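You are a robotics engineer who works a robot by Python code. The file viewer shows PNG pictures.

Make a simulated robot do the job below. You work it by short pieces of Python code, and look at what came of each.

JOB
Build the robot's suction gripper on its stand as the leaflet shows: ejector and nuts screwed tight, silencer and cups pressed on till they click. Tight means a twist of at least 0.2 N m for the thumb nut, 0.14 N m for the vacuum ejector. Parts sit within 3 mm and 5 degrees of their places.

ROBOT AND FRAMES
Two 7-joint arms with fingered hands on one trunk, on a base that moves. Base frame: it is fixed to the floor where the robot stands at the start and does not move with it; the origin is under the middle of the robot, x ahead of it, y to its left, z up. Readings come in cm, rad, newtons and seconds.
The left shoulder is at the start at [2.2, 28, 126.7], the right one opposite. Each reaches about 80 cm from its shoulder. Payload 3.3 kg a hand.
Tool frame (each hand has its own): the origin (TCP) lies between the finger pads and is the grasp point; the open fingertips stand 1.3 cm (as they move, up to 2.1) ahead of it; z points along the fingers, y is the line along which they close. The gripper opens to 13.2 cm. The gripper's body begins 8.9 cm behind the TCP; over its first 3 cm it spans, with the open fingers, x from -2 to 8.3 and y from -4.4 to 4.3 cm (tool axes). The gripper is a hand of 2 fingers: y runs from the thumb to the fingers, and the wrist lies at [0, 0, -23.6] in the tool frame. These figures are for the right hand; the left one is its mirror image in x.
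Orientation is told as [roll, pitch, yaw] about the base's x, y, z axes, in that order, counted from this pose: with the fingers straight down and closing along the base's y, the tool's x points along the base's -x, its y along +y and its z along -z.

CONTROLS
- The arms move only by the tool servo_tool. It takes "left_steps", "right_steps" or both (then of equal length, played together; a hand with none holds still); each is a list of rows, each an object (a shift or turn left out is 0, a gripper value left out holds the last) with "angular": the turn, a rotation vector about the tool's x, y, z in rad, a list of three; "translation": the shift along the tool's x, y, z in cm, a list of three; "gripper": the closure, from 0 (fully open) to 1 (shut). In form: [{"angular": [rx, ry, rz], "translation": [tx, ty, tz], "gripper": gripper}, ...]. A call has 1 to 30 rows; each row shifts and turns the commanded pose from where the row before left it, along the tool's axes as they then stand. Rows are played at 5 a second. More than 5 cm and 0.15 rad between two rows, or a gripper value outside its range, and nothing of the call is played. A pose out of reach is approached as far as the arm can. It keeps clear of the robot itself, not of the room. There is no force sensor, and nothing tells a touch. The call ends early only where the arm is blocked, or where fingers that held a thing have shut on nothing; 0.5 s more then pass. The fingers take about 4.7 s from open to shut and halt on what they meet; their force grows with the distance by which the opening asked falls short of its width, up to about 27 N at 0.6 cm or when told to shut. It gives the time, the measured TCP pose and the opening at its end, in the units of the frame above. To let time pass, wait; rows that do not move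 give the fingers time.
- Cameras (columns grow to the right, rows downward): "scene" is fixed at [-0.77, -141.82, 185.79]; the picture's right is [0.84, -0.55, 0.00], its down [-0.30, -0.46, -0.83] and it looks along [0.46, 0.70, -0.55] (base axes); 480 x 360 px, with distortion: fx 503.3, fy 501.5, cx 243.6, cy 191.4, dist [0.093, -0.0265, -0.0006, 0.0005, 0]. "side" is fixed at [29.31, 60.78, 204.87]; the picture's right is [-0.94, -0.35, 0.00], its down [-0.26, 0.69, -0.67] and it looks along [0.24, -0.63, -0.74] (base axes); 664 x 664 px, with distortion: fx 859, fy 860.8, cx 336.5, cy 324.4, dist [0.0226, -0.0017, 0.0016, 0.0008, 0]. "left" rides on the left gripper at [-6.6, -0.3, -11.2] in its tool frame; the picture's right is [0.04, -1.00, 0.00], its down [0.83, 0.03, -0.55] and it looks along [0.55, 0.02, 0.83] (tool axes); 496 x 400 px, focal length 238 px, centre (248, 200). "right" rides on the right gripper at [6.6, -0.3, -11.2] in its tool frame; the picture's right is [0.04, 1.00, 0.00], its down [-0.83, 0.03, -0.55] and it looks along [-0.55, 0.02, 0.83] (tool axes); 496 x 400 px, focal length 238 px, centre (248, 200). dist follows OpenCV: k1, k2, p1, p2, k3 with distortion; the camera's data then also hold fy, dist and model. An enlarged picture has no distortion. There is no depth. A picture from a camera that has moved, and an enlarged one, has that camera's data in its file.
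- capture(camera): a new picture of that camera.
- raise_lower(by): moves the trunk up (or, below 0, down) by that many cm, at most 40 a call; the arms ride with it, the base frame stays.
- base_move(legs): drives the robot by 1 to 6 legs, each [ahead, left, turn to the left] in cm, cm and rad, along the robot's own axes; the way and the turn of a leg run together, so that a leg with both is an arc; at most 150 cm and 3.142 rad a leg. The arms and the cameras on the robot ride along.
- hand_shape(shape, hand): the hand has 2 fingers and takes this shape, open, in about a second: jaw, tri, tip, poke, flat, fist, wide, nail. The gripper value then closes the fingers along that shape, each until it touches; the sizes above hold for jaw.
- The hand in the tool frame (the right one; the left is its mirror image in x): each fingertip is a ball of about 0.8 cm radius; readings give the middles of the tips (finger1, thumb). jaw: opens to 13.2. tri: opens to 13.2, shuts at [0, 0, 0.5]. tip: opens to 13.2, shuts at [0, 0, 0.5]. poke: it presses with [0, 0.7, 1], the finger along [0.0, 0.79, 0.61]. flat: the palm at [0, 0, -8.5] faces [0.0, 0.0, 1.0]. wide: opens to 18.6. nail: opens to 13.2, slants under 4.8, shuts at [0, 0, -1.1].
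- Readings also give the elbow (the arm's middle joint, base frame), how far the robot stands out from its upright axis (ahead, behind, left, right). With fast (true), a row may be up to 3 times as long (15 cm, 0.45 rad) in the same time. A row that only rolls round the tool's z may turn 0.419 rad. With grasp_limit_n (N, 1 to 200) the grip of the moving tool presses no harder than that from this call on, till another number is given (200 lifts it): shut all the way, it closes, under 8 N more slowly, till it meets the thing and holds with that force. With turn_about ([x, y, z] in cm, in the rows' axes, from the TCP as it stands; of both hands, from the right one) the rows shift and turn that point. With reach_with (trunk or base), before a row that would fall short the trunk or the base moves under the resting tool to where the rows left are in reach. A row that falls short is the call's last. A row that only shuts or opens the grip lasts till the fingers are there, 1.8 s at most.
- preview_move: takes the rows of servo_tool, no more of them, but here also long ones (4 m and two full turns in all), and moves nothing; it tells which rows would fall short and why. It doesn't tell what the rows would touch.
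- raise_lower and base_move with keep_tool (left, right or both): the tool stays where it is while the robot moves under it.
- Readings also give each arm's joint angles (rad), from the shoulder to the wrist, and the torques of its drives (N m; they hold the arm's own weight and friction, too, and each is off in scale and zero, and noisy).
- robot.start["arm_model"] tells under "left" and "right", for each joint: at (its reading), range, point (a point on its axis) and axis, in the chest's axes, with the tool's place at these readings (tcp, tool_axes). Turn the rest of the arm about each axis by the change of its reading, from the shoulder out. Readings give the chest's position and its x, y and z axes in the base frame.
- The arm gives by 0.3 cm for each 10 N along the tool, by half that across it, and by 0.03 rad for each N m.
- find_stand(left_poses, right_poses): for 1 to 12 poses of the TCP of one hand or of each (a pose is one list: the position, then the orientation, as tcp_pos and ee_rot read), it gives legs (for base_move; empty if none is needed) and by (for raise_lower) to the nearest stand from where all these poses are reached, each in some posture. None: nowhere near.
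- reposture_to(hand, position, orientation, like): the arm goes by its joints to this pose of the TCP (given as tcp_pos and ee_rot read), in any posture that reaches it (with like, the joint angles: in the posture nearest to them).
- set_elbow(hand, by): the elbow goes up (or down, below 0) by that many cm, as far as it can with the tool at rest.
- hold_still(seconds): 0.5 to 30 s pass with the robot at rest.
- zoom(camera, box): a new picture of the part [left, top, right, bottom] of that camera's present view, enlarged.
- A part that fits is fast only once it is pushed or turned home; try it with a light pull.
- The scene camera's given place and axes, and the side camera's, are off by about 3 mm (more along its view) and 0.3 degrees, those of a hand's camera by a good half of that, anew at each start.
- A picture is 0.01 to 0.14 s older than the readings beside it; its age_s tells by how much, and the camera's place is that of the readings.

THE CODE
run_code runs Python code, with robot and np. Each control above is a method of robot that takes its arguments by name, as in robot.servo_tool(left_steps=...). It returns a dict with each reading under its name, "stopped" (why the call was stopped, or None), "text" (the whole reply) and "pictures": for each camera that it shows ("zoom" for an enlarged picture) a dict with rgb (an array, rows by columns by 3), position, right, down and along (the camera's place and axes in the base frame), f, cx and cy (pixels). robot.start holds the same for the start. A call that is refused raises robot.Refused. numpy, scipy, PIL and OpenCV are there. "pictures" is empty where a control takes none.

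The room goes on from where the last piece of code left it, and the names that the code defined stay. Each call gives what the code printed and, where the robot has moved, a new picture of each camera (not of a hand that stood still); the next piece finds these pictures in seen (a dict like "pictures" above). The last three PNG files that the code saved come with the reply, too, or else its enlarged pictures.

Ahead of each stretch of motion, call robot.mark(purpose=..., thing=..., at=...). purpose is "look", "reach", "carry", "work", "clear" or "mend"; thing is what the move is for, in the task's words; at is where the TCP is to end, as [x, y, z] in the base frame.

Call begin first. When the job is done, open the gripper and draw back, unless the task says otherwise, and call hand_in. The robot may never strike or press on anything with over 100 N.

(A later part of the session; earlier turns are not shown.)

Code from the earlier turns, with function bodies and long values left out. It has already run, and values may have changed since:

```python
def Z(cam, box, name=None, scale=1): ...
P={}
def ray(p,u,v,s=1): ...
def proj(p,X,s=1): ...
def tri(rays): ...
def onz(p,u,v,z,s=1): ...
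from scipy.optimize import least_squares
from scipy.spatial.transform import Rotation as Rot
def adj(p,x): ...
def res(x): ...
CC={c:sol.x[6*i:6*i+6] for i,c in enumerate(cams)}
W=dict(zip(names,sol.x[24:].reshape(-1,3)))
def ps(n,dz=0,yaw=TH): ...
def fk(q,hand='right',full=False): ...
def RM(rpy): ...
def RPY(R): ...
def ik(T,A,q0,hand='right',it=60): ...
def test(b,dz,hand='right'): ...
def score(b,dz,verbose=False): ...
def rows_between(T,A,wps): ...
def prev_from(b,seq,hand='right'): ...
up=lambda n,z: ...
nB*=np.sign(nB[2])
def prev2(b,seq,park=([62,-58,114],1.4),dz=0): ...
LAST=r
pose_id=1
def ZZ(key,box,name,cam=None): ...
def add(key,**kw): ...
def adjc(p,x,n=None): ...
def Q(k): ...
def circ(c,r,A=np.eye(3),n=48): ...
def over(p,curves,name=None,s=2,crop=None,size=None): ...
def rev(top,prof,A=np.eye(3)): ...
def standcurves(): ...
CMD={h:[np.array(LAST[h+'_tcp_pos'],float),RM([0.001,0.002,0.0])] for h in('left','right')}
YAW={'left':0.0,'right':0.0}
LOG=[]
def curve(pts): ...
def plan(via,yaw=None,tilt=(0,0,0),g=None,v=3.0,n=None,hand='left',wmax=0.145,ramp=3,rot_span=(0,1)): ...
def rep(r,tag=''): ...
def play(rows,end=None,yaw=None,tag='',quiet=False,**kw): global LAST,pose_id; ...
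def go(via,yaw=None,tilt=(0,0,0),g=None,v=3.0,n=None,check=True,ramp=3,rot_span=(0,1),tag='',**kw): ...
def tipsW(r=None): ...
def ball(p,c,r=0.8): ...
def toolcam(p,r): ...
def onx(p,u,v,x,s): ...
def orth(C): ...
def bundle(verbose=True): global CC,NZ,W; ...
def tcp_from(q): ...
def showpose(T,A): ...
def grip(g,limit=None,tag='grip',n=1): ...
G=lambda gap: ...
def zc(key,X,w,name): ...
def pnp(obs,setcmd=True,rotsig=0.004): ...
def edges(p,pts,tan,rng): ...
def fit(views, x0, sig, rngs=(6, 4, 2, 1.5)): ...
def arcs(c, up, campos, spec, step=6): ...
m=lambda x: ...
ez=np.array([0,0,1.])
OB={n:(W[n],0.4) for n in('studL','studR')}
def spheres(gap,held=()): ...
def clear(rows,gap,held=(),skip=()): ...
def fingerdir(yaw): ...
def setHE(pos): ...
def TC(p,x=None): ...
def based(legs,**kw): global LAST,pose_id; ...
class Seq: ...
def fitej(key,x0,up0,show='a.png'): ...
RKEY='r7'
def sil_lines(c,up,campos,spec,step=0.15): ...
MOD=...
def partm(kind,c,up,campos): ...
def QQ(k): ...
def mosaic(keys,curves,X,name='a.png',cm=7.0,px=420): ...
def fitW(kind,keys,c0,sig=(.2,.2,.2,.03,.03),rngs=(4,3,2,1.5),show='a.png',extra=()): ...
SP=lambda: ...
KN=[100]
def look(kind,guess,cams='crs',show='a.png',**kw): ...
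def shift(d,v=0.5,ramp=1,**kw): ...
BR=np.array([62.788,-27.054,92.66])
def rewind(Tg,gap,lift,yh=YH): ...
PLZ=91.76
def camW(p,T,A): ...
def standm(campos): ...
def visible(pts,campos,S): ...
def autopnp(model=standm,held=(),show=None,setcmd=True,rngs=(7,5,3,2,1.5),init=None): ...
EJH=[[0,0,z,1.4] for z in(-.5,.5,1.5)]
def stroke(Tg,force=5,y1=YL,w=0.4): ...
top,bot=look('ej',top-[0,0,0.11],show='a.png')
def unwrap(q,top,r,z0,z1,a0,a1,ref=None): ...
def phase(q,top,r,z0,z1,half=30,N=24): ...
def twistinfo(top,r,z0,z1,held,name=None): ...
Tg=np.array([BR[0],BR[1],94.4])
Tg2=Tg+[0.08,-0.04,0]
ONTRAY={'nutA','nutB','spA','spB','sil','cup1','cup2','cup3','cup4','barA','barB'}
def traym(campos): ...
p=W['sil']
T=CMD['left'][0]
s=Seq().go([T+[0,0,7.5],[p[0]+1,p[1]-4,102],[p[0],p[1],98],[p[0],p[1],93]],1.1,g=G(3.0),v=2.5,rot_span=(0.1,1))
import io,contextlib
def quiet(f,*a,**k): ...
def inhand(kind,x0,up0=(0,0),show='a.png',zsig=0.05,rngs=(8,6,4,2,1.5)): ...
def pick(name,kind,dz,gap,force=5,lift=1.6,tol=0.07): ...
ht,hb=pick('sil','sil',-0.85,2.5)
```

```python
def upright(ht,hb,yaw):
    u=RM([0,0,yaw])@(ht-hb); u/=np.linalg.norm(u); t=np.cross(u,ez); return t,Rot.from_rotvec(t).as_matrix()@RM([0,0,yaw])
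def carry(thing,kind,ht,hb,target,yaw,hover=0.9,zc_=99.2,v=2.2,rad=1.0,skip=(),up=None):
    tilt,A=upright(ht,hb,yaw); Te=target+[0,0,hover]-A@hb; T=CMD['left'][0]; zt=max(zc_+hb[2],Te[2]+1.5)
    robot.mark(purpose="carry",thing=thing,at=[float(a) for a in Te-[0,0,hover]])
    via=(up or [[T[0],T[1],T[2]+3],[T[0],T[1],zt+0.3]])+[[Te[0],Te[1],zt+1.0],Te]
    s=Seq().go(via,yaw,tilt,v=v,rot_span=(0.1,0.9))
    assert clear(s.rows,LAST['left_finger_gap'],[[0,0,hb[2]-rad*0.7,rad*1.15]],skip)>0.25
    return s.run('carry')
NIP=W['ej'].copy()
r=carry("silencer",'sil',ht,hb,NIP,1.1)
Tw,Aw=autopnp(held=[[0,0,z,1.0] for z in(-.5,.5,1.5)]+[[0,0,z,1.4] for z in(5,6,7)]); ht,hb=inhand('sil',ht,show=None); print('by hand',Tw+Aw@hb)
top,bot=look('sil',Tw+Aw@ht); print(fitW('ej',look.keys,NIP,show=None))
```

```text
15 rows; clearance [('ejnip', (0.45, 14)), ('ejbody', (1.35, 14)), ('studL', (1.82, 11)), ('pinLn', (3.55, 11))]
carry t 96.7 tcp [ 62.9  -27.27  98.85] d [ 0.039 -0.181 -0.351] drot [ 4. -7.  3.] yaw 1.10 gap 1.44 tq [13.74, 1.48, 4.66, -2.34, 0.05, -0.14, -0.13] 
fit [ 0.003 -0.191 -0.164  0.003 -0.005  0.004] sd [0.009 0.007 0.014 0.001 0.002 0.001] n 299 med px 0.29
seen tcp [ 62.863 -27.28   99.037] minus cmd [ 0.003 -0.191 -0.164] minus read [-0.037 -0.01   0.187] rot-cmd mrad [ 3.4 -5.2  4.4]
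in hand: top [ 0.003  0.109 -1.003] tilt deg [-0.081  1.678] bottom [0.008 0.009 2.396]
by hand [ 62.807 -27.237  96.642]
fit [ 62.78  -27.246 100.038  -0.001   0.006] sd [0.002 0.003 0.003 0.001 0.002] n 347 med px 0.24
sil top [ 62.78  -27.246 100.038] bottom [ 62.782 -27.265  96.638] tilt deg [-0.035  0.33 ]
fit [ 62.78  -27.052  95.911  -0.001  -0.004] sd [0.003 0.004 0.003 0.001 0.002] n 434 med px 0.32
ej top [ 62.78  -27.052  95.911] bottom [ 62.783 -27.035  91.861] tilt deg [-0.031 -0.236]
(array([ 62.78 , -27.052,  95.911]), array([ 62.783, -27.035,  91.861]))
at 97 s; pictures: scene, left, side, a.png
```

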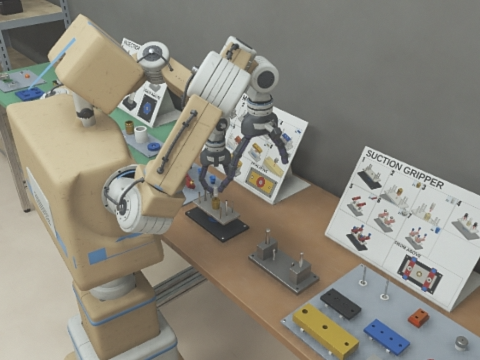

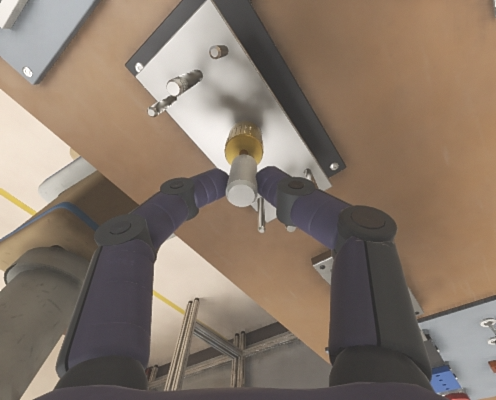

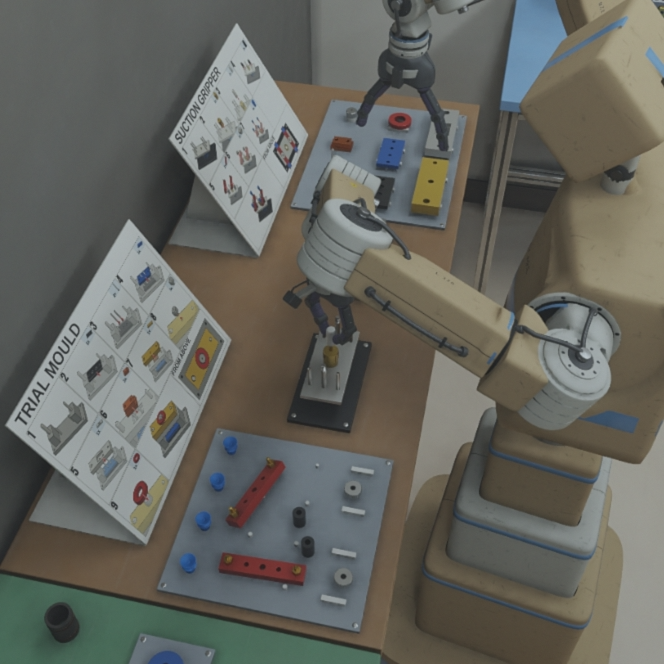

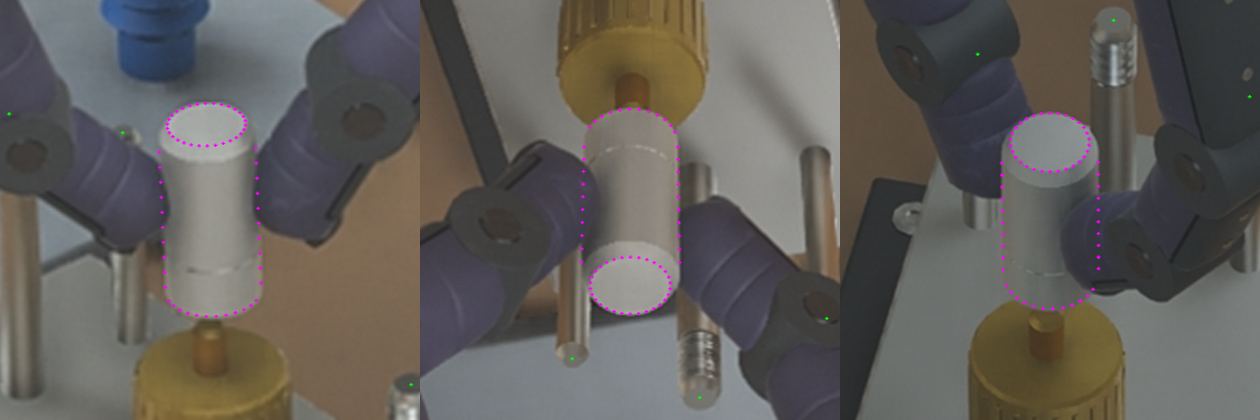

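```python
def align(kind,top,bot,target,above=0.15,tol=0.1,cams='crs'):
    for i in range(3):
        d=target+[0,0,above]-bot
        if i: d[:2]*=0.7
        shift(d,v=0.35,tag='align'); top,bot=quiet(look,kind,top+d,cams); print('   bottom-target',bot-target,'tilt',np.degrees((top-bot)[:2]/MOD[kind][2]))
        if np.linalg.norm((bot-target)[:2])<tol: return top,bot
    raise RuntimeError('not aligned')
def down(kind,top,bot,target,dz,cams='crs',k=0.7,v=0.2,exp=0.8,show='a.png',**kw):
    d=np.r_[(target-bot)[:2]*k,dz]; shift(d,v=v,tag='down',**kw); top,bot=quiet(look,kind,top+d*exp,cams,show=show,rngs=(6,4,3,2,1.5)); print('   bottom-target',bot-target,'tilt',np.degrees((top-bot)[:2]/MOD[kind][2]),'tips',LAST['left_fingertips']); return top,bot
top,bot=align('sil',top,bot,NIP)
top,bot=down('sil',top,bot,NIP,NIP[2]-0.55-bot[2]); inhand('sil',ht,show=None);
```

```text
align t 97.4 tcp [ 62.82 -26.95  98.39] d [-0.05   0.119 -0.069] drot [ 1. -2. -1.] yaw 1.10 gap 1.44 tq [13.83, 1.71, 4.65, -2.5, 0.06, -0.1, -0.15] 
   bottom-target [-0.009  0.116  0.218] tilt [-0.072  0.144]
align t 97.8 tcp [ 62.89 -27.11  98.3 ] d [ 0.014  0.04  -0.091] drot [ 1. -2. -1.] yaw 1.10 gap 1.44 tq [13.84, 0.94, 4.54, -2.65, 0.01, -0.11, -0.13] 
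   bottom-target [0.017 0.065 0.098] tilt [-0.156  0.04 ]
down t 99.0 tcp [ 62.78 -27.01  97.65] d [-0.084  0.186 -0.093] drot [ 0. -2. -1.] yaw 1.10 gap 1.44 tq [13.68, 0.87, 4.6, -2.66, 0.01, -0.11, -0.08] 
   bottom-target [-0.033  0.014 -0.514] tilt [0.199 1.137] tips [[-0.01, 1.46, 0.5], [0.02, -1.39, 0.41]]
in hand: top [-0.016  0.116 -1.   ] tilt deg [-1.014  2.024] bottom [ 0.045 -0.005  2.398]
at 99 s; pictures: scene, left, side, a.png
```

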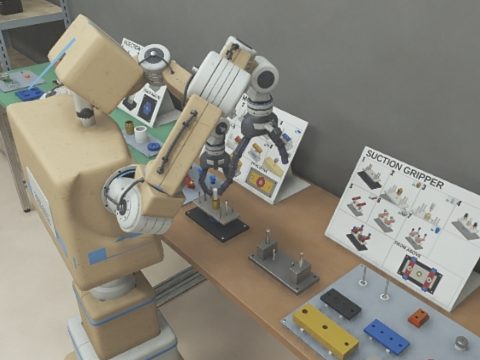

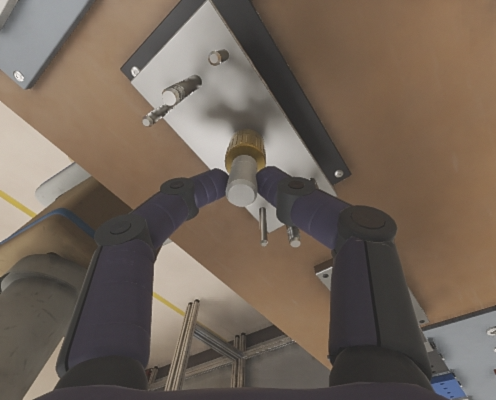

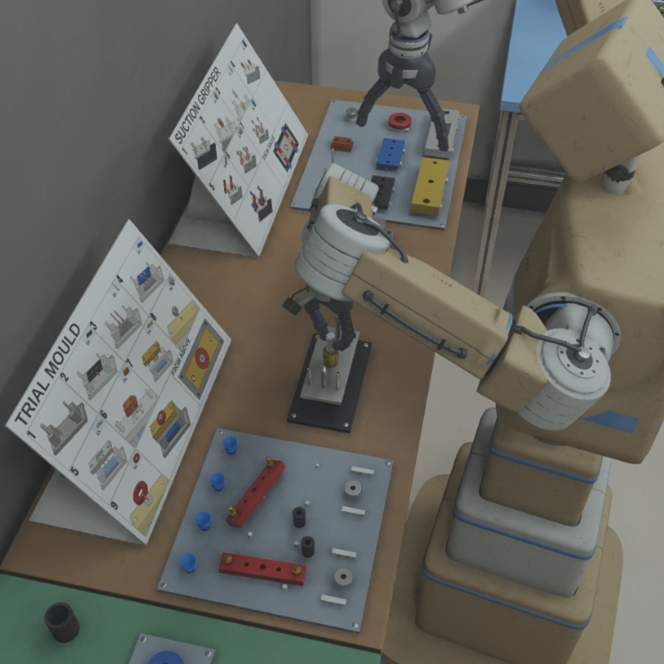

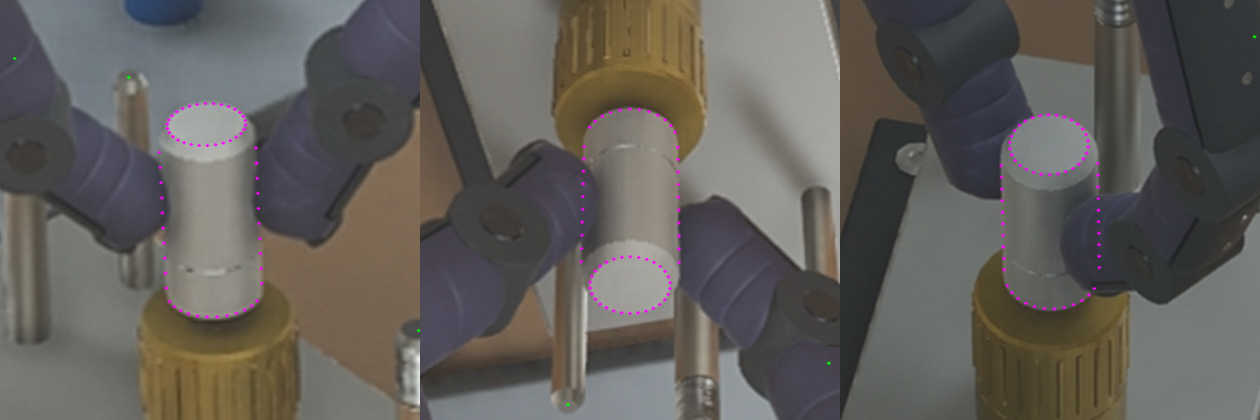

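```python
robot.mark(purpose="work",thing="silencer",at=[float(NIP[0]),float(NIP[1]),97.2])
mid=(top+bot)/2
s=Seq().grip(1,2); T=s.T; tilt=Rot.from_matrix(CMD['left'][1]@RM([0,0,YAW['left']]).T).as_rotvec()
s.go([T+np.r_[(NIP-mid)[:2],-0.75]],None,tilt,v=0.2,ramp=1); r=s.run('press',check=False,grasp_limit_n=14); print(r['left_fingertips'])
top,bot=look('sil',top-[0,0,0.25],rngs=(7,5,3,2,1.5)); print(bot-NIP)
Tw,Aw=autopnp(held=[[0,0,z,1.0] for z in(-.5,.5,1.5)]+[[0,0,z,1.4] for z in(3,4,5)],setcmd=False); print('top in tool',Aw.T@(top-Tw))
```

```text
press t 100.4 tcp [ 62.98 -27.04  97.11] d [0.089 0.203 0.117] drot [ 1. -2. -1.] yaw 1.10 gap 1.29 tq [12.06, 0.22, 3.62, -2.84, 0.68, -0.6, -0.17] 
[[0.03, 1.39, 0.42], [0.03, -1.15, 0.48]]
fit [ 62.815 -27.077  98.398   0.007  -0.008] sd [0.003 0.003 0.003 0.002 0.002] n 352 med px 0.39
sil top [ 62.815 -27.077  98.398] bottom [ 62.792 -27.049  94.999] tilt deg [ 0.387 -0.476]
[ 0.004  0.005 -0.911]
fit [ 0.035  0.121  0.338  0.002  0.001 -0.001] sd [0.005 0.004 0.01  0.001 0.001 0.001] n 320 med px 0.31
seen tcp [ 62.926 -27.122  97.331] minus cmd [0.035 0.121 0.338] minus read [-0.054 -0.082  0.221] rot-cmd mrad [ 2.   1.1 -0.6]
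top in tool [-0.001  0.149 -1.064]
at 100 s; pictures: scene, left, side, a.png
```

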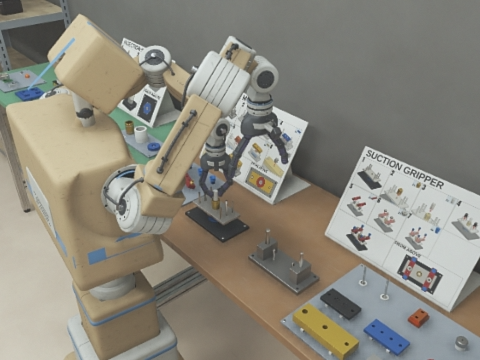

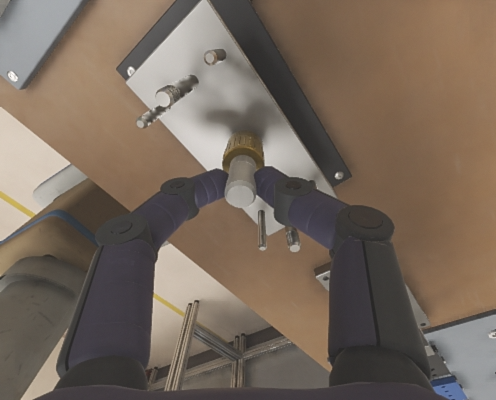

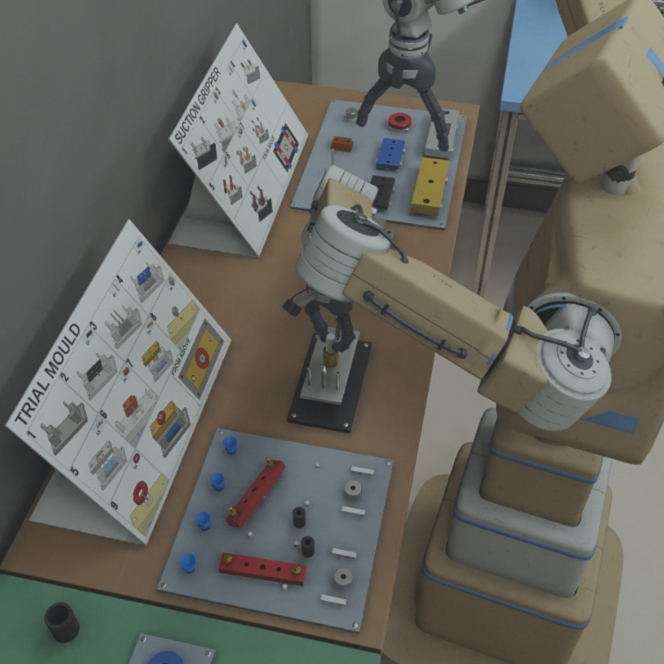

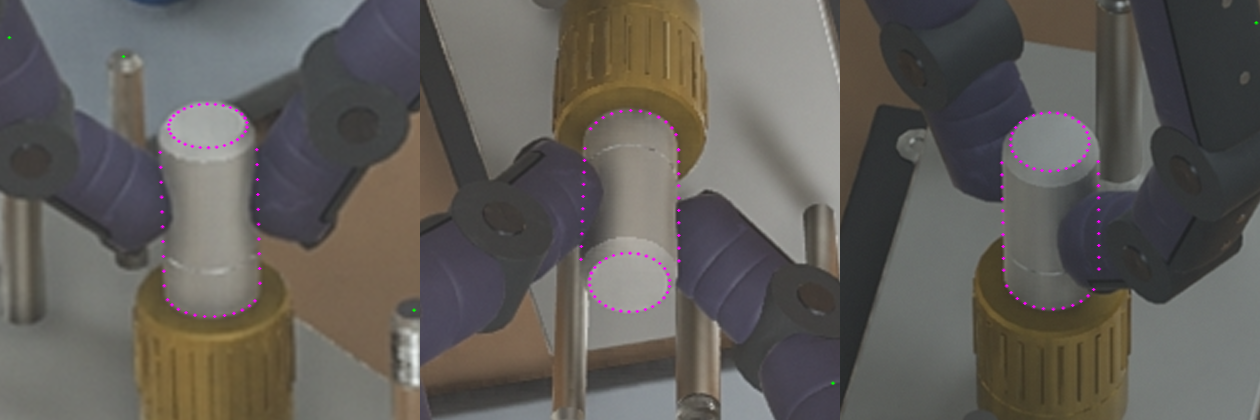

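```python
def curtilt(): return Rot.from_matrix(CMD['left'][1]@RM([0,0,YAW['left']]).T).as_rotvec()
def pull(kind,top,held,unload=0.35,dz=0.5,cams='crs',force=2):
    s=Seq(); s.go([s.T+[0,0,unload*0.7]],None,curtilt(),v=0.3,ramp=1).grip(1,3); s.go([s.T+[0,0,unload*0.3+dz]],None,curtilt(),v=0.2,ramp=1)
    r=s.run('pull',check=False,grasp_limit_n=force); print(r['left_fingertips'])
    t2,b2=quiet(look,kind,top,cams,rngs=(8,5,3,2,1.5)); T,A=quiet(autopnp,held=held,setcmd=False); print('   part rose',t2-top,'top in tool',A.T@(t2-T),'hand-cmd',T-CMD['left'][0]); return t2,b2
SH=[[0,0,z,1.0] for z in(-.5,.5,1.5)]+[[0,0,z,1.4] for z in(3,4,5)]
top,bot=pull('sil',top,SH)
```

```text
pull t 102.1 tcp [ 62.85 -27.12  97.62] d [-0.041  0.123 -0.223] drot [ 0. -2. -1.] yaw 1.10 gap 1.24 tq [15.54, 1.82, 5.31, -2.95, 0.13, -0.34, -0.15] 
[[-0.08, 1.6, 0.51], [-0.02, -1.4, 0.51]]
   part rose [-0.022  0.015  0.019] top in tool [ 0.013  0.197 -0.713] hand-cmd [ 0.071  0.117 -0.142]
at 102 s; pictures: scene, left, side, a.png
```

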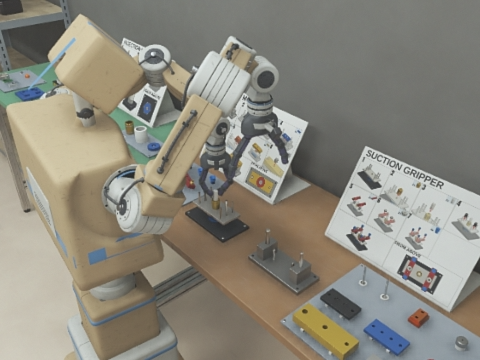

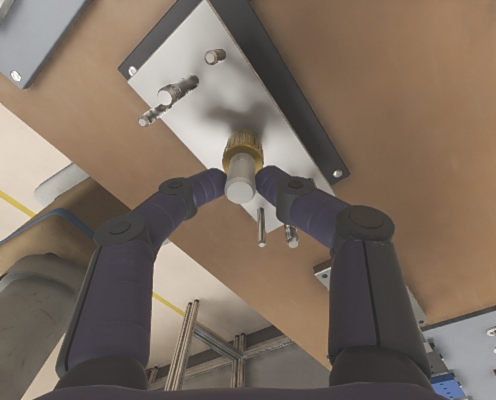

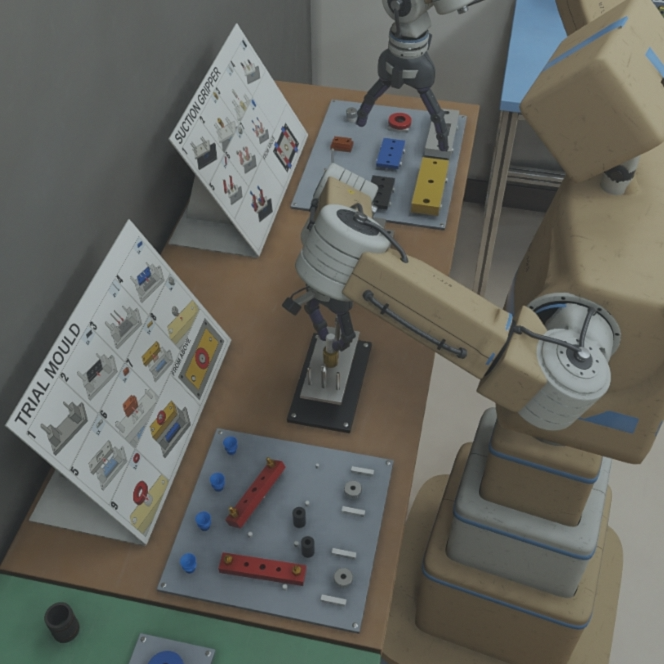

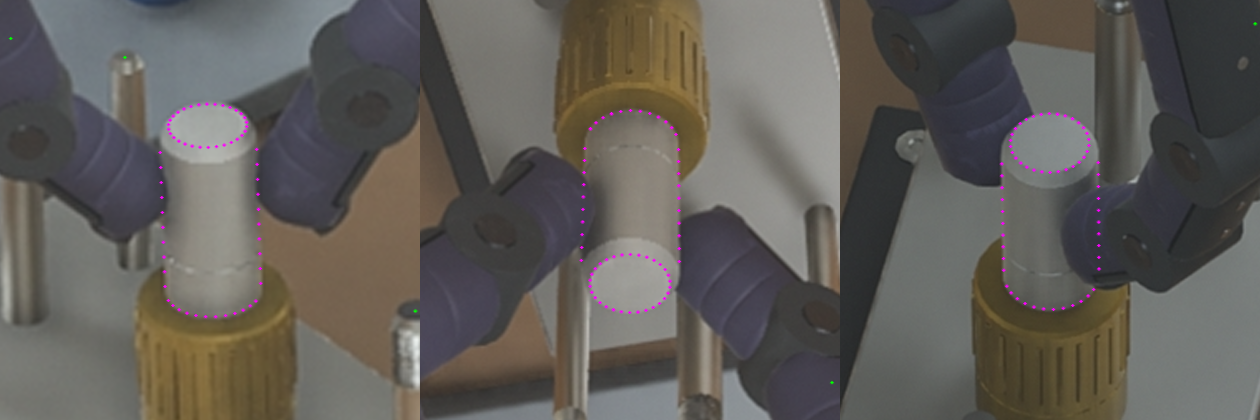

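```python
OB['silOn']=(np.array([BR[0],BR[1],98.42]),0.8); OB.pop('ejnip')
def leave_to(thing_left,gap_open,thing,name,yaw,gap,dz,hover=3.2,zt=102.5,v=2.8,via=None,heldm=(),skip=(),pnp_=True):
    if pnp_: quiet(autopnp,held=heldm)
    T=CMD['left'][0]; robot.mark(purpose="clear",thing=thing_left,at=[float(T[0]),float(T[1]),float(zt)])
    Seq().grip(G(gap_open)).run('open',check=False)
    p=W[name]; robot.mark(purpose="reach",thing=thing,at=[float(a) for a in p+[0,0,dz]])
    s=Seq().go([T+[0,0,2],[T[0],T[1],max(zt,T[2]+4)]]+(via or [[p[0],p[1],zt-2]])+[p+[0,0,hover]],yaw,v=v,rot_span=(0.25,1))
    for i,row in enumerate(s.rows):
        if i>=4: row['gripper']=float(G(gap))
    assert clear(s.rows,gap_open,skip=skip)>0.12
    return s.run('reach')
leave_to("silencer",2.8,"spacer",'spA',1.35,2.8,-0.7,heldm=SH)
ht,hb=pick('spA','sp',-0.7,2.8)
t_,b_=look('sil',top,cams='cr',show='c.png')
```

```text
open t 103.1 tcp [ 62.84 -27.09  97.67] d [-0.123  0.036 -0.031] drot [ 2. -2. -1.] yaw 1.10 gap 2.67 tq [13.91, 1.08, 4.66, -2.45, -0.05, -0.05, -0.14] 
15 rows; clearance [('silOn', (0.42, 0)), ('ejbody', (1.76, 0)), ('spA', (2.15, 14)), ('spB', (3.01, 14))]
reach t 107.3 tcp [57.52  0.76 93.38] d [0.027 0.097 0.155] drot [ 8.  1. -3.] yaw 1.35 gap 2.67 tq [10.83, -2.41, 4.92, -0.83, 0.1, -0.19, -0.09] 
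down t 108.6 tcp [57.35  0.59 89.13] d [-0.143 -0.073 -0.195] drot [ 2. -2. -0.] yaw 1.35 gap 2.67 tq [11.93, -0.93, 4.86, -0.12, 0.1, -0.17, -0.12] 
part in tool [-0.035  0.016 -0.662]
grip t 109.8 tcp [57.34  0.59 89.16] d [-0.162 -0.035 -0.203] drot [ 1. -2.  4.] yaw 1.35 gap 1.54 tq [11.48, -1.41, 4.91, -0.63, 0.05, -0.1, -0.11] 
[[0.01, 1.65, 0.45], [-0.04, -1.59, 0.39]]
in hand: top [ 0.002  0.058 -0.725] tilt deg [0.072 0.885] bottom [-0.002  0.012  2.275]
lift t 110.6 tcp [57.27  0.77 90.68] d [-0.232  0.145 -0.283] drot [ 1. -2.  4.] yaw 1.35 gap 1.54 tq [11.93, -2.05, 5.08, -0.95, -0.05, -0.05, -0.18] 
in hand: top [-0.     0.035 -0.723] tilt deg [-0.086  0.363] bottom [0.004 0.016 2.277]
fit [ 62.87  -27.069  98.304   0.007  -0.039] sd [0.004 0.013 0.012 0.002 0.003] n 248 med px 0.46
sil top [ 62.87  -27.069  98.304] bottom [ 62.847 -26.936  94.906] tilt deg [ 0.386 -2.249]
at 111 s; pictures: scene, left, side, a.png, b.png, c.png
```

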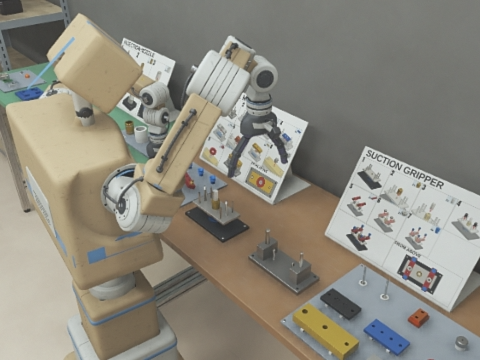

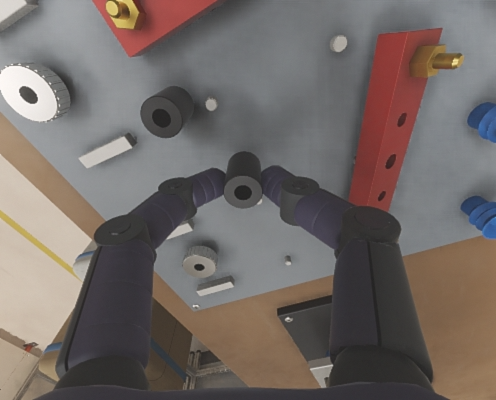

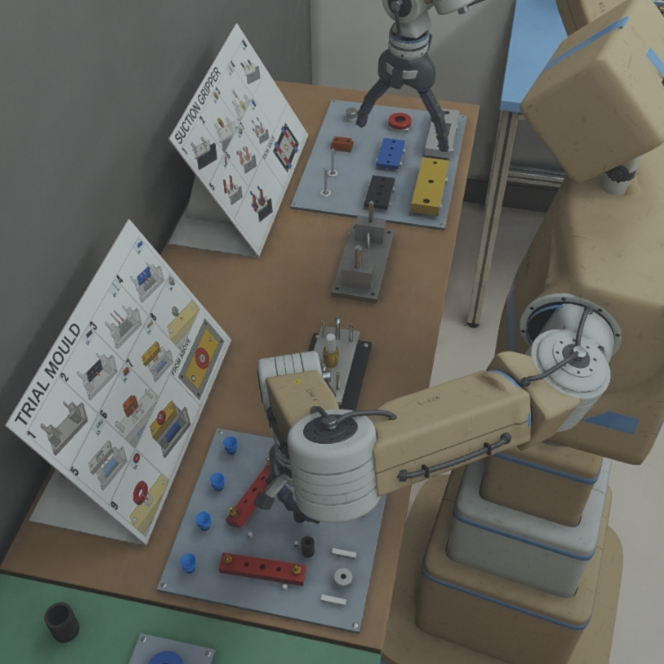

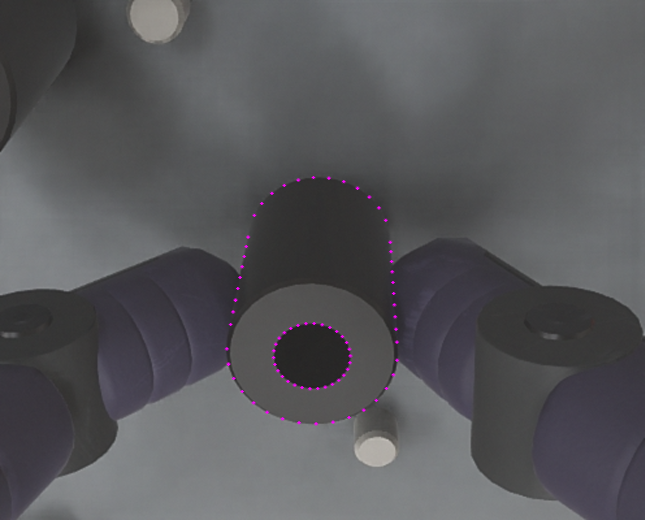

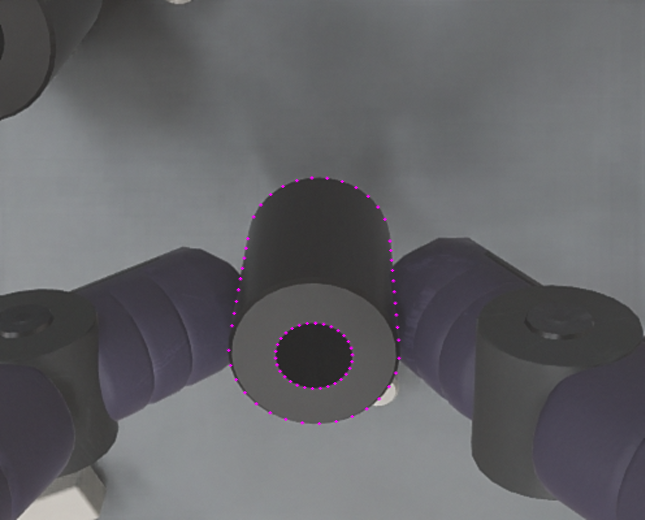

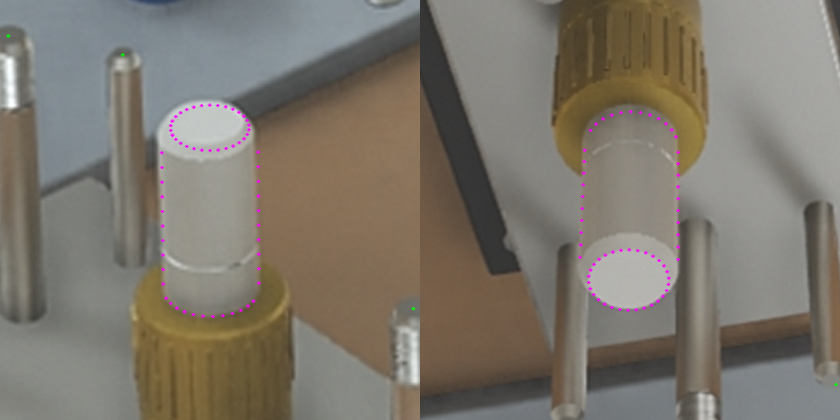

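```python
def refit_right():
    KN[0]+=1; k='r'+str(KN[0]); ZZ(k,[195,170,300,262],None); p=P[k]; q0=dict(p); q0.update({a:Q(RKEY)[a] for a in('position','right','down','along')})
    pts,tan=standm(q0['position'])
    ex_=[arcs(W[n],ez,q0['position'],[(0.39,-0.05,[(-180,170)])],20) for n in('bsRn','bsRf','bsLn')]
    pts=np.vstack([pts]+[e[0] for e in ex_]); tan=np.vstack([tan]+[e[1] for e in ex_])
    T,A=CMD['left']; S=spheres(max(0,LAST['left_finger_gap']),[[0,0,z,1.3] for z in(-.5,.5,1.5)]); S[:,:3]=T+S[:,:3]@A.T
    S=np.vstack([S,EXTRA]); ok=visible(pts,q0['position'],S); pts,tan=pts[ok],tan[ok]
    x=quiet(fit,[(q0,lambda x:(pts-x,tan))],np.zeros(3),[.1,.1,.1],(4,3,2,1.5)); q0['position']=q0['position']+x
    f=lambda n:np.concatenate([adjc(p,CC['r'],n)[a]-q0[a] for a in('position','right','down','along')]); NZ[('r',pose_id)]=least_squares(f,np.zeros(6)).x; print('right cam shift',x)
EXTRA=np.array([[BR[0],BR[1],z,r] for z,r in[(92.8,1.4),(94.2,1.4),(95.7,0.8),(96.7,0.8),(97.7,0.8)]])
_look=look
def look(kind,guess,cams='crs',show='a.png',**kw):
    if 'r' in cams: refit_right()
    return _look(kind,guess,cams,show,**kw)
SPH=[[0,0,z,1.2] for z in(-.3,.7,1.6)]
tgt=W['studR']; r=carry("spacer",'sp',ht,hb,tgt,0.76,zc_=100)
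Tw,Aw=autopnp(held=SPH); ht,hb=inhand('sp',ht,show=None); print('by hand',Tw+Aw@hb-tgt)
top,bot=look('sp',Tw+Aw@ht); print(bot-tgt)
```

```text
22 rows; clearance [('studR', (0.45, 21)), ('silOn', (1.41, 18)), ('spB', (2.23, 0)), ('peg1', (2.3, 0))]
carry t 116.1 tcp [ 63.57 -32.3  100.44] d [-0.013  0.111 -0.231] drot [-6. -2.  3.] yaw 0.76 gap 1.54 tq [14.02, 2.27, 4.48, -2.83, 0.06, -0.14, -0.09] 
fit [ 0.067 -0.003 -0.194 -0.     0.     0.001] sd [0.012 0.012 0.017 0.002 0.001 0.001] n 318 med px 0.28
seen tcp [ 63.65  -32.414 100.478] minus cmd [ 0.067 -0.003 -0.194] minus read [ 0.08  -0.114  0.038] rot-cmd mrad [-0.4  0.3  1.4]
in hand: top [ 0.     0.029 -0.723] tilt deg [-0.166  0.172] bottom [0.009 0.02  2.277]
by hand [ 0.059 -0.004  0.707]
right cam shift [-0.042 -0.035 -0.03 ]
fit [ 63.683 -32.35  101.343   0.011  -0.001] sd [0.002 0.003 0.003 0.002 0.003] n 438 med px 0.35
sp top [ 63.683 -32.35  101.343] bottom [ 63.649 -32.345  98.343] tilt deg [ 0.635 -0.083]
[0.087 0.044 0.849]
at 116 s; pictures: scene, left, side, a.png
```

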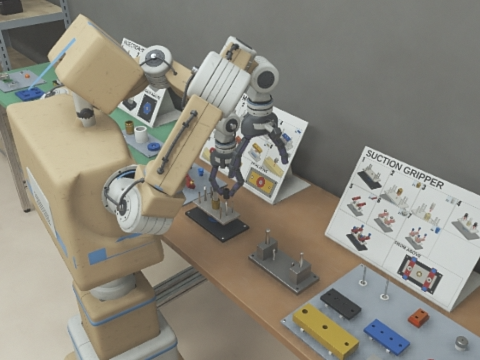

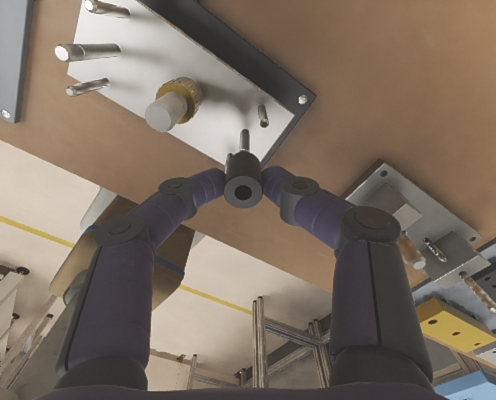

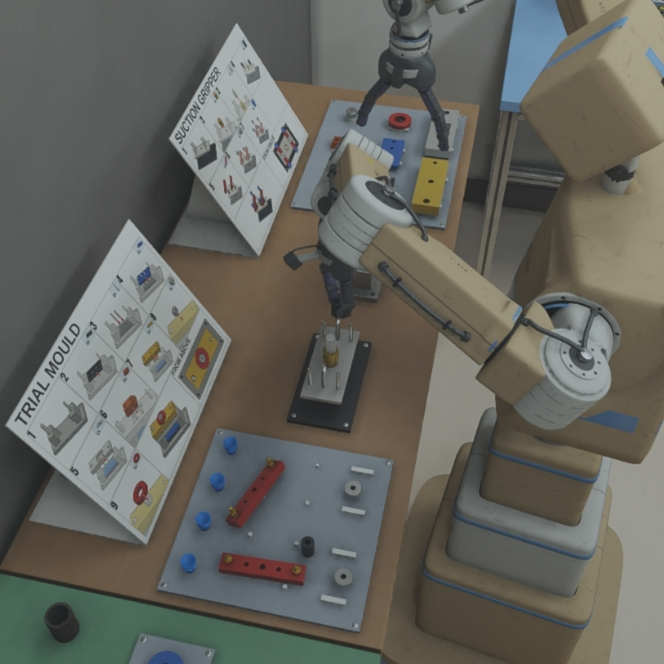

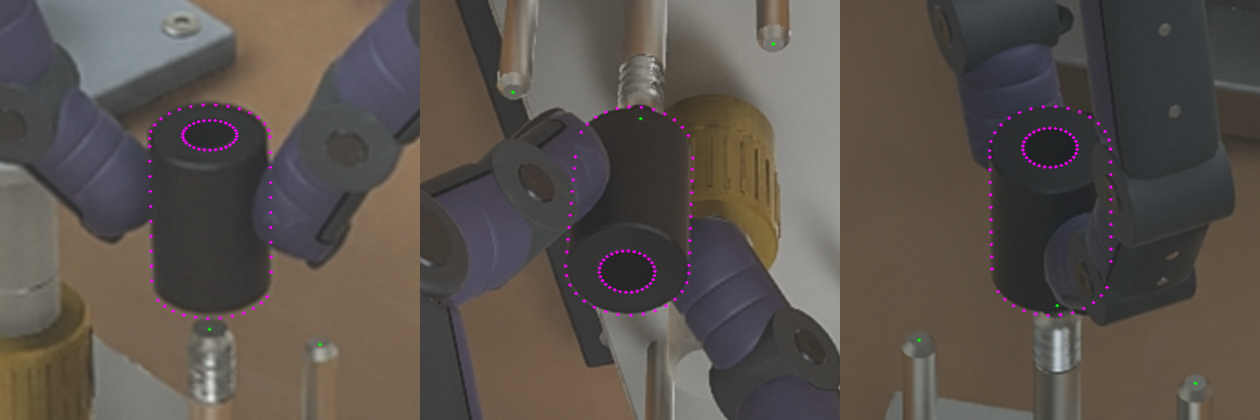

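```python
def state(kind,ht,held,tgt,show=None):
    T,A=quiet(autopnp,held=held,setcmd=False); t,b_=quiet(inhand,kind,ht,show=show); top,bot=T+A@t,T+A@b_
    print('   by hand: bottom-target',bot-tgt,'top-target',(top-tgt)[:2],'in-hand top',t,'hand-cmd',T-CMD['left'][0]); return t,b_,top,bot
def enter(off,dz,above,v=0.35):
    T=CMD['left'][0]; s=Seq().go([T+np.r_[off[:2],-above*0.5],T+np.r_[off[:2],-above],T+np.r_[off[:2],-above-dz]],None,curtilt(),v=v,ramp=1); return s.run('enter',check=False)
def spacer_down(tgt,off,above):
    enter(off,0.9,above)
    t,b_,top,bot=state('sp',ht,SPH,tgt,'b.png')
    assert bot[2]-tgt[2]<-0.65 and np.linalg.norm((top-tgt)[:2])<0.25
    T=CMD['left'][0]; d=np.r_[(tgt-(top*0.6+bot*0.4))[:2]*0.7,PLZ+0.05-bot[2]]
    s=Seq().go([T+d],None,curtilt(),v=0.8,ramp=2); assert clear(s.rows,2.6,skip=['studL','studR'])>0.2; s.run('slide')
    return state('sp',t,SPH,np.r_[tgt[:2],PLZ],'c.png')
t,b_,top,bot=spacer_down(tgt,np.array([-0.06,-0.01]),0.8)
top,bot=look('sp',top)
```

```text
enter t 117.3 tcp [ 63.41 -32.36  98.81] d [-0.18   0.064  0.032] drot [-4. -0. -0.] yaw 0.76 gap 1.54 tq [13.73, 1.71, 4.07, -2.76, -0.06, -0.16, -0.07] 
   by hand: bottom-target [-0.107 -0.013 -0.817] top-target [-0.004  0.106] in-hand top [-0.052  0.033 -0.723] hand-cmd [-0.05   0.083  0.172]
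8 rows; clearance [('pinRn', (0.95, 6)), ('pinRf', (1.0, 3)), ('ejbody', (1.09, 7)), ('silOn', (1.35, 7))]
slide t 119.2 tcp [ 63.42 -32.28  93.87] d [-0.201  0.185 -0.04 ] drot [-4.  1. -0.] yaw 0.76 gap 1.54 tq [14.32, 1.23, 4.15, -2.11, -0.11, -0.11, -0.08] 
   by hand: bottom-target [-0.132 -0.028 -0.044] top-target [-0.094 -0.013] in-hand top [ 0.004  0.008 -0.734] hand-cmd [-0.154  0.058  0.072]
right cam shift [-0.038 -0.003 -0.078]
fit [ 63.52  -32.357  94.866  -0.002  -0.003] sd [0.003 0.004 0.004 0.002 0.003] n 395 med px 0.48
sp top [ 63.52  -32.357  94.866] bottom [ 63.526 -32.347  91.866] tilt deg [-0.114 -0.2  ]
at 119 s; pictures: scene, left, side, b.png, c.png, a.png
```

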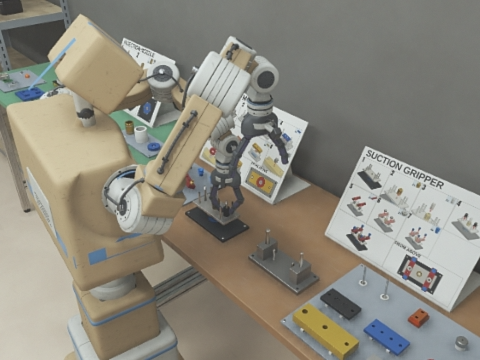

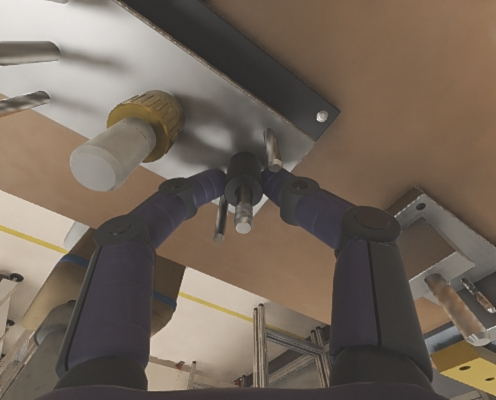

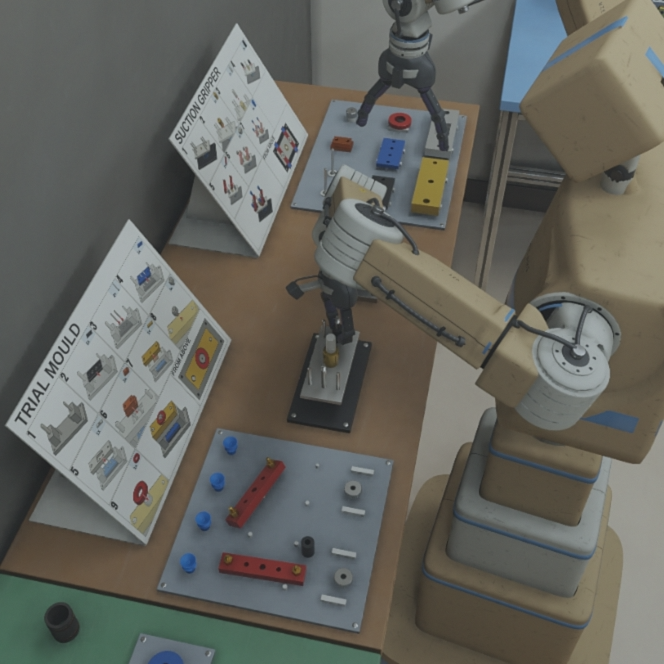

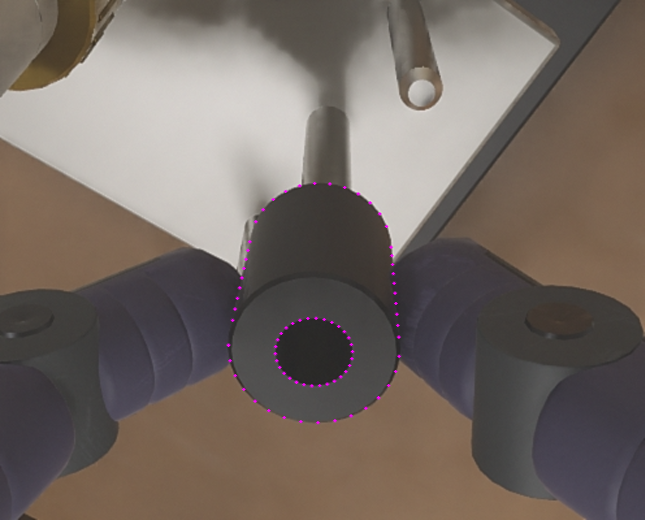

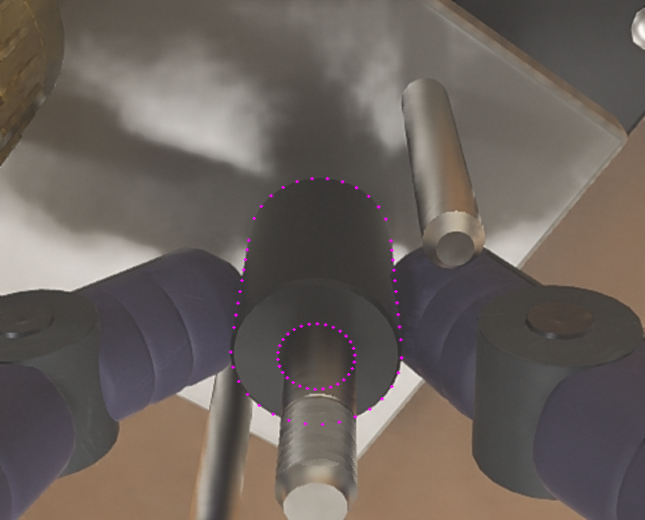

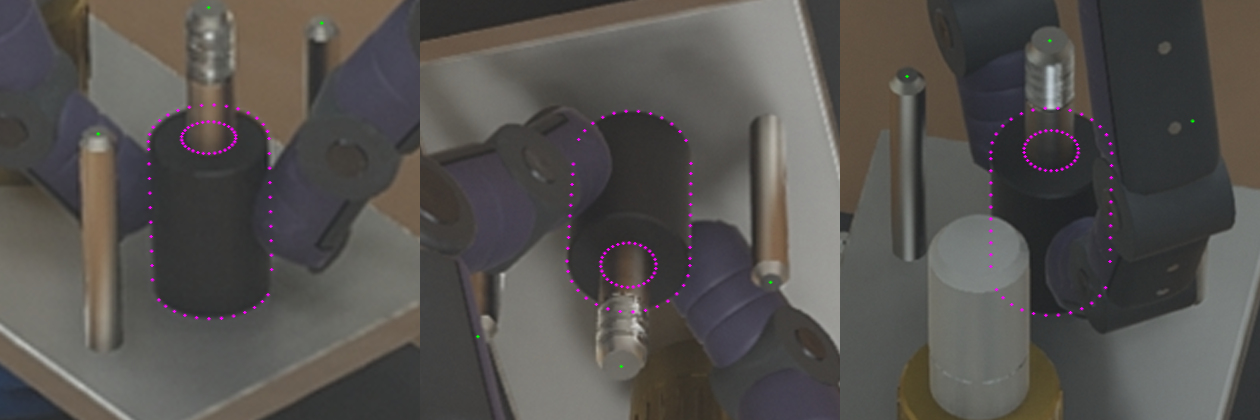

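```python
_standm=standm
def standm(campos):
    a,t=_standm(campos); ok=visible(a,campos,EXTRA*[1,1,1,0.85]); L_=[(a[ok],t[ok])]
    st=np.array([BR[0],BR[1],98.41])
    L_+=[arcs(st,ez,campos,[(0.65,0,[(-180,170)])],15),sil_lines(st,ez,campos,[(0.8,-3.0,-0.3)],0.25)]
    L_+=[arcs(W[n],ez,campos,[(0.39,-0.05,[(-180,170)])],30) for n in('bsRn','bsRf','bsLn','bsLf')]
    return np.vstack([x[0] for x in L_]),np.vstack([x[1] for x in L_])
autopnp.__defaults__=(standm,)+autopnp.__defaults__[1:]
OB['spR']=(np.r_[W['studR'][:2],94.77],1.0); EXTRA=np.vstack([EXTRA,[[*W['studR'][:2],z,1.05] for z in(92.3,93.3,94.3)]])
leave_to("spacer",2.8,"spacer",'spB',0.76,2.8,-0.7,heldm=SPH,zt=104)
ht,hb=pick('spB','sp',-0.7,2.8)
assert np.hypot(*hb[:2])<0.2 and abs(ht[2]+0.72)<0.15
tgt=W['studL']; r=carry("spacer",'sp',ht,hb,tgt,0.76,zc_=99.5)
ht,hb,top,bot=state('sp',ht,SPH,tgt)
top,bot=look('sp',top); print(bot-tgt)
```

```text
open t 120.2 tcp [ 63.42 -32.26  93.89] d [-0.062  0.14  -0.109] drot [ 2. -4. -2.] yaw 0.76 gap 2.6 tq [14.05, 1.31, 4.18, -2.61, 0.04, -0.1, -0.1] 
20 rows; clearance [('spR', (0.32, 0)), ('studR', (0.92, 0)), ('pinRn', (0.98, 0)), ('pinRf', (1.05, 0))]
reach t 125.3 tcp [54.5   4.78 93.26] d [0.034 0.051 0.036] drot [ 4. -4.  4.] yaw 0.76 gap 2.61 tq [10.09, -3.52, 5.03, -0.5, -0.03, -0.12, -0.12] 
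down t 126.7 tcp [54.37  4.56 89.2 ] d [-0.096 -0.169 -0.124] drot [ 5. -1.  0.] yaw 0.76 gap 2.61 tq [10.2, -2.01, 4.83, -0.12, 0.13, -0.15, -0.1] 
part in tool [-0.154  0.007 -0.59 ]
grip t 127.9 tcp [54.48  4.84 89.17] d [ 0.014  0.111 -0.154] drot [-0. -8.  1.] yaw 0.76 gap 1.57 tq [9.8, -1.96, 4.83, -0.28, 0.03, -0.11, -0.1] 
[[0.0, 1.51, 0.48], [-0.02, -1.6, 0.53]]
in hand: top [ 0.196 -0.036 -0.676] tilt deg [ 0.366 -0.621] bottom [ 0.177 -0.004  2.324]
lift t 128.8 tcp [54.64  4.81 90.85] d [ 0.174  0.081 -0.074] drot [-1. -9.  1.] yaw 0.76 gap 1.47 tq [10.37, -1.73, 5.09, -0.49, -0.04, -0.05, -0.18] 
in hand: top [ 0.197 -0.038 -0.647] tilt deg [ 0.471 -1.433] bottom [0.172 0.037 2.352]
19 rows; clearance [('studL', (0.45, 18)), ('peg2', (1.33, 0)), ('Atn', (2.22, 0)), ('pinLf', (2.43, 18))]
carry t 133.8 tcp [ 61.94 -21.4  100.55] d [-0.195  0.17  -0.193] drot [ 1. -4. -7.] yaw 0.76 gap 1.33 tq [13.32, 0.67, 5.02, -2.06, 0.1, -0.18, -0.12] 
   by hand: bottom-target [-0.106  0.095  0.919] top-target [-0.179  0.21 ] in-hand top [ 0.186  0.09  -0.613] hand-cmd [-0.097  0.107  0.054]
right cam shift [-0.043  0.051 -0.048]
fit [ 61.878 -21.518 101.5    -0.026   0.034] sd [0.002 0.003 0.002 0.002 0.003] n 425 med px 0.31
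sp top [ 61.878 -21.518 101.5  ] bottom [ 61.956 -21.62   98.502] tilt deg [-1.493  1.945]
[-0.055  0.097  1.01 ]
at 134 s; pictures: scene, left, side, b.png, a.png
```

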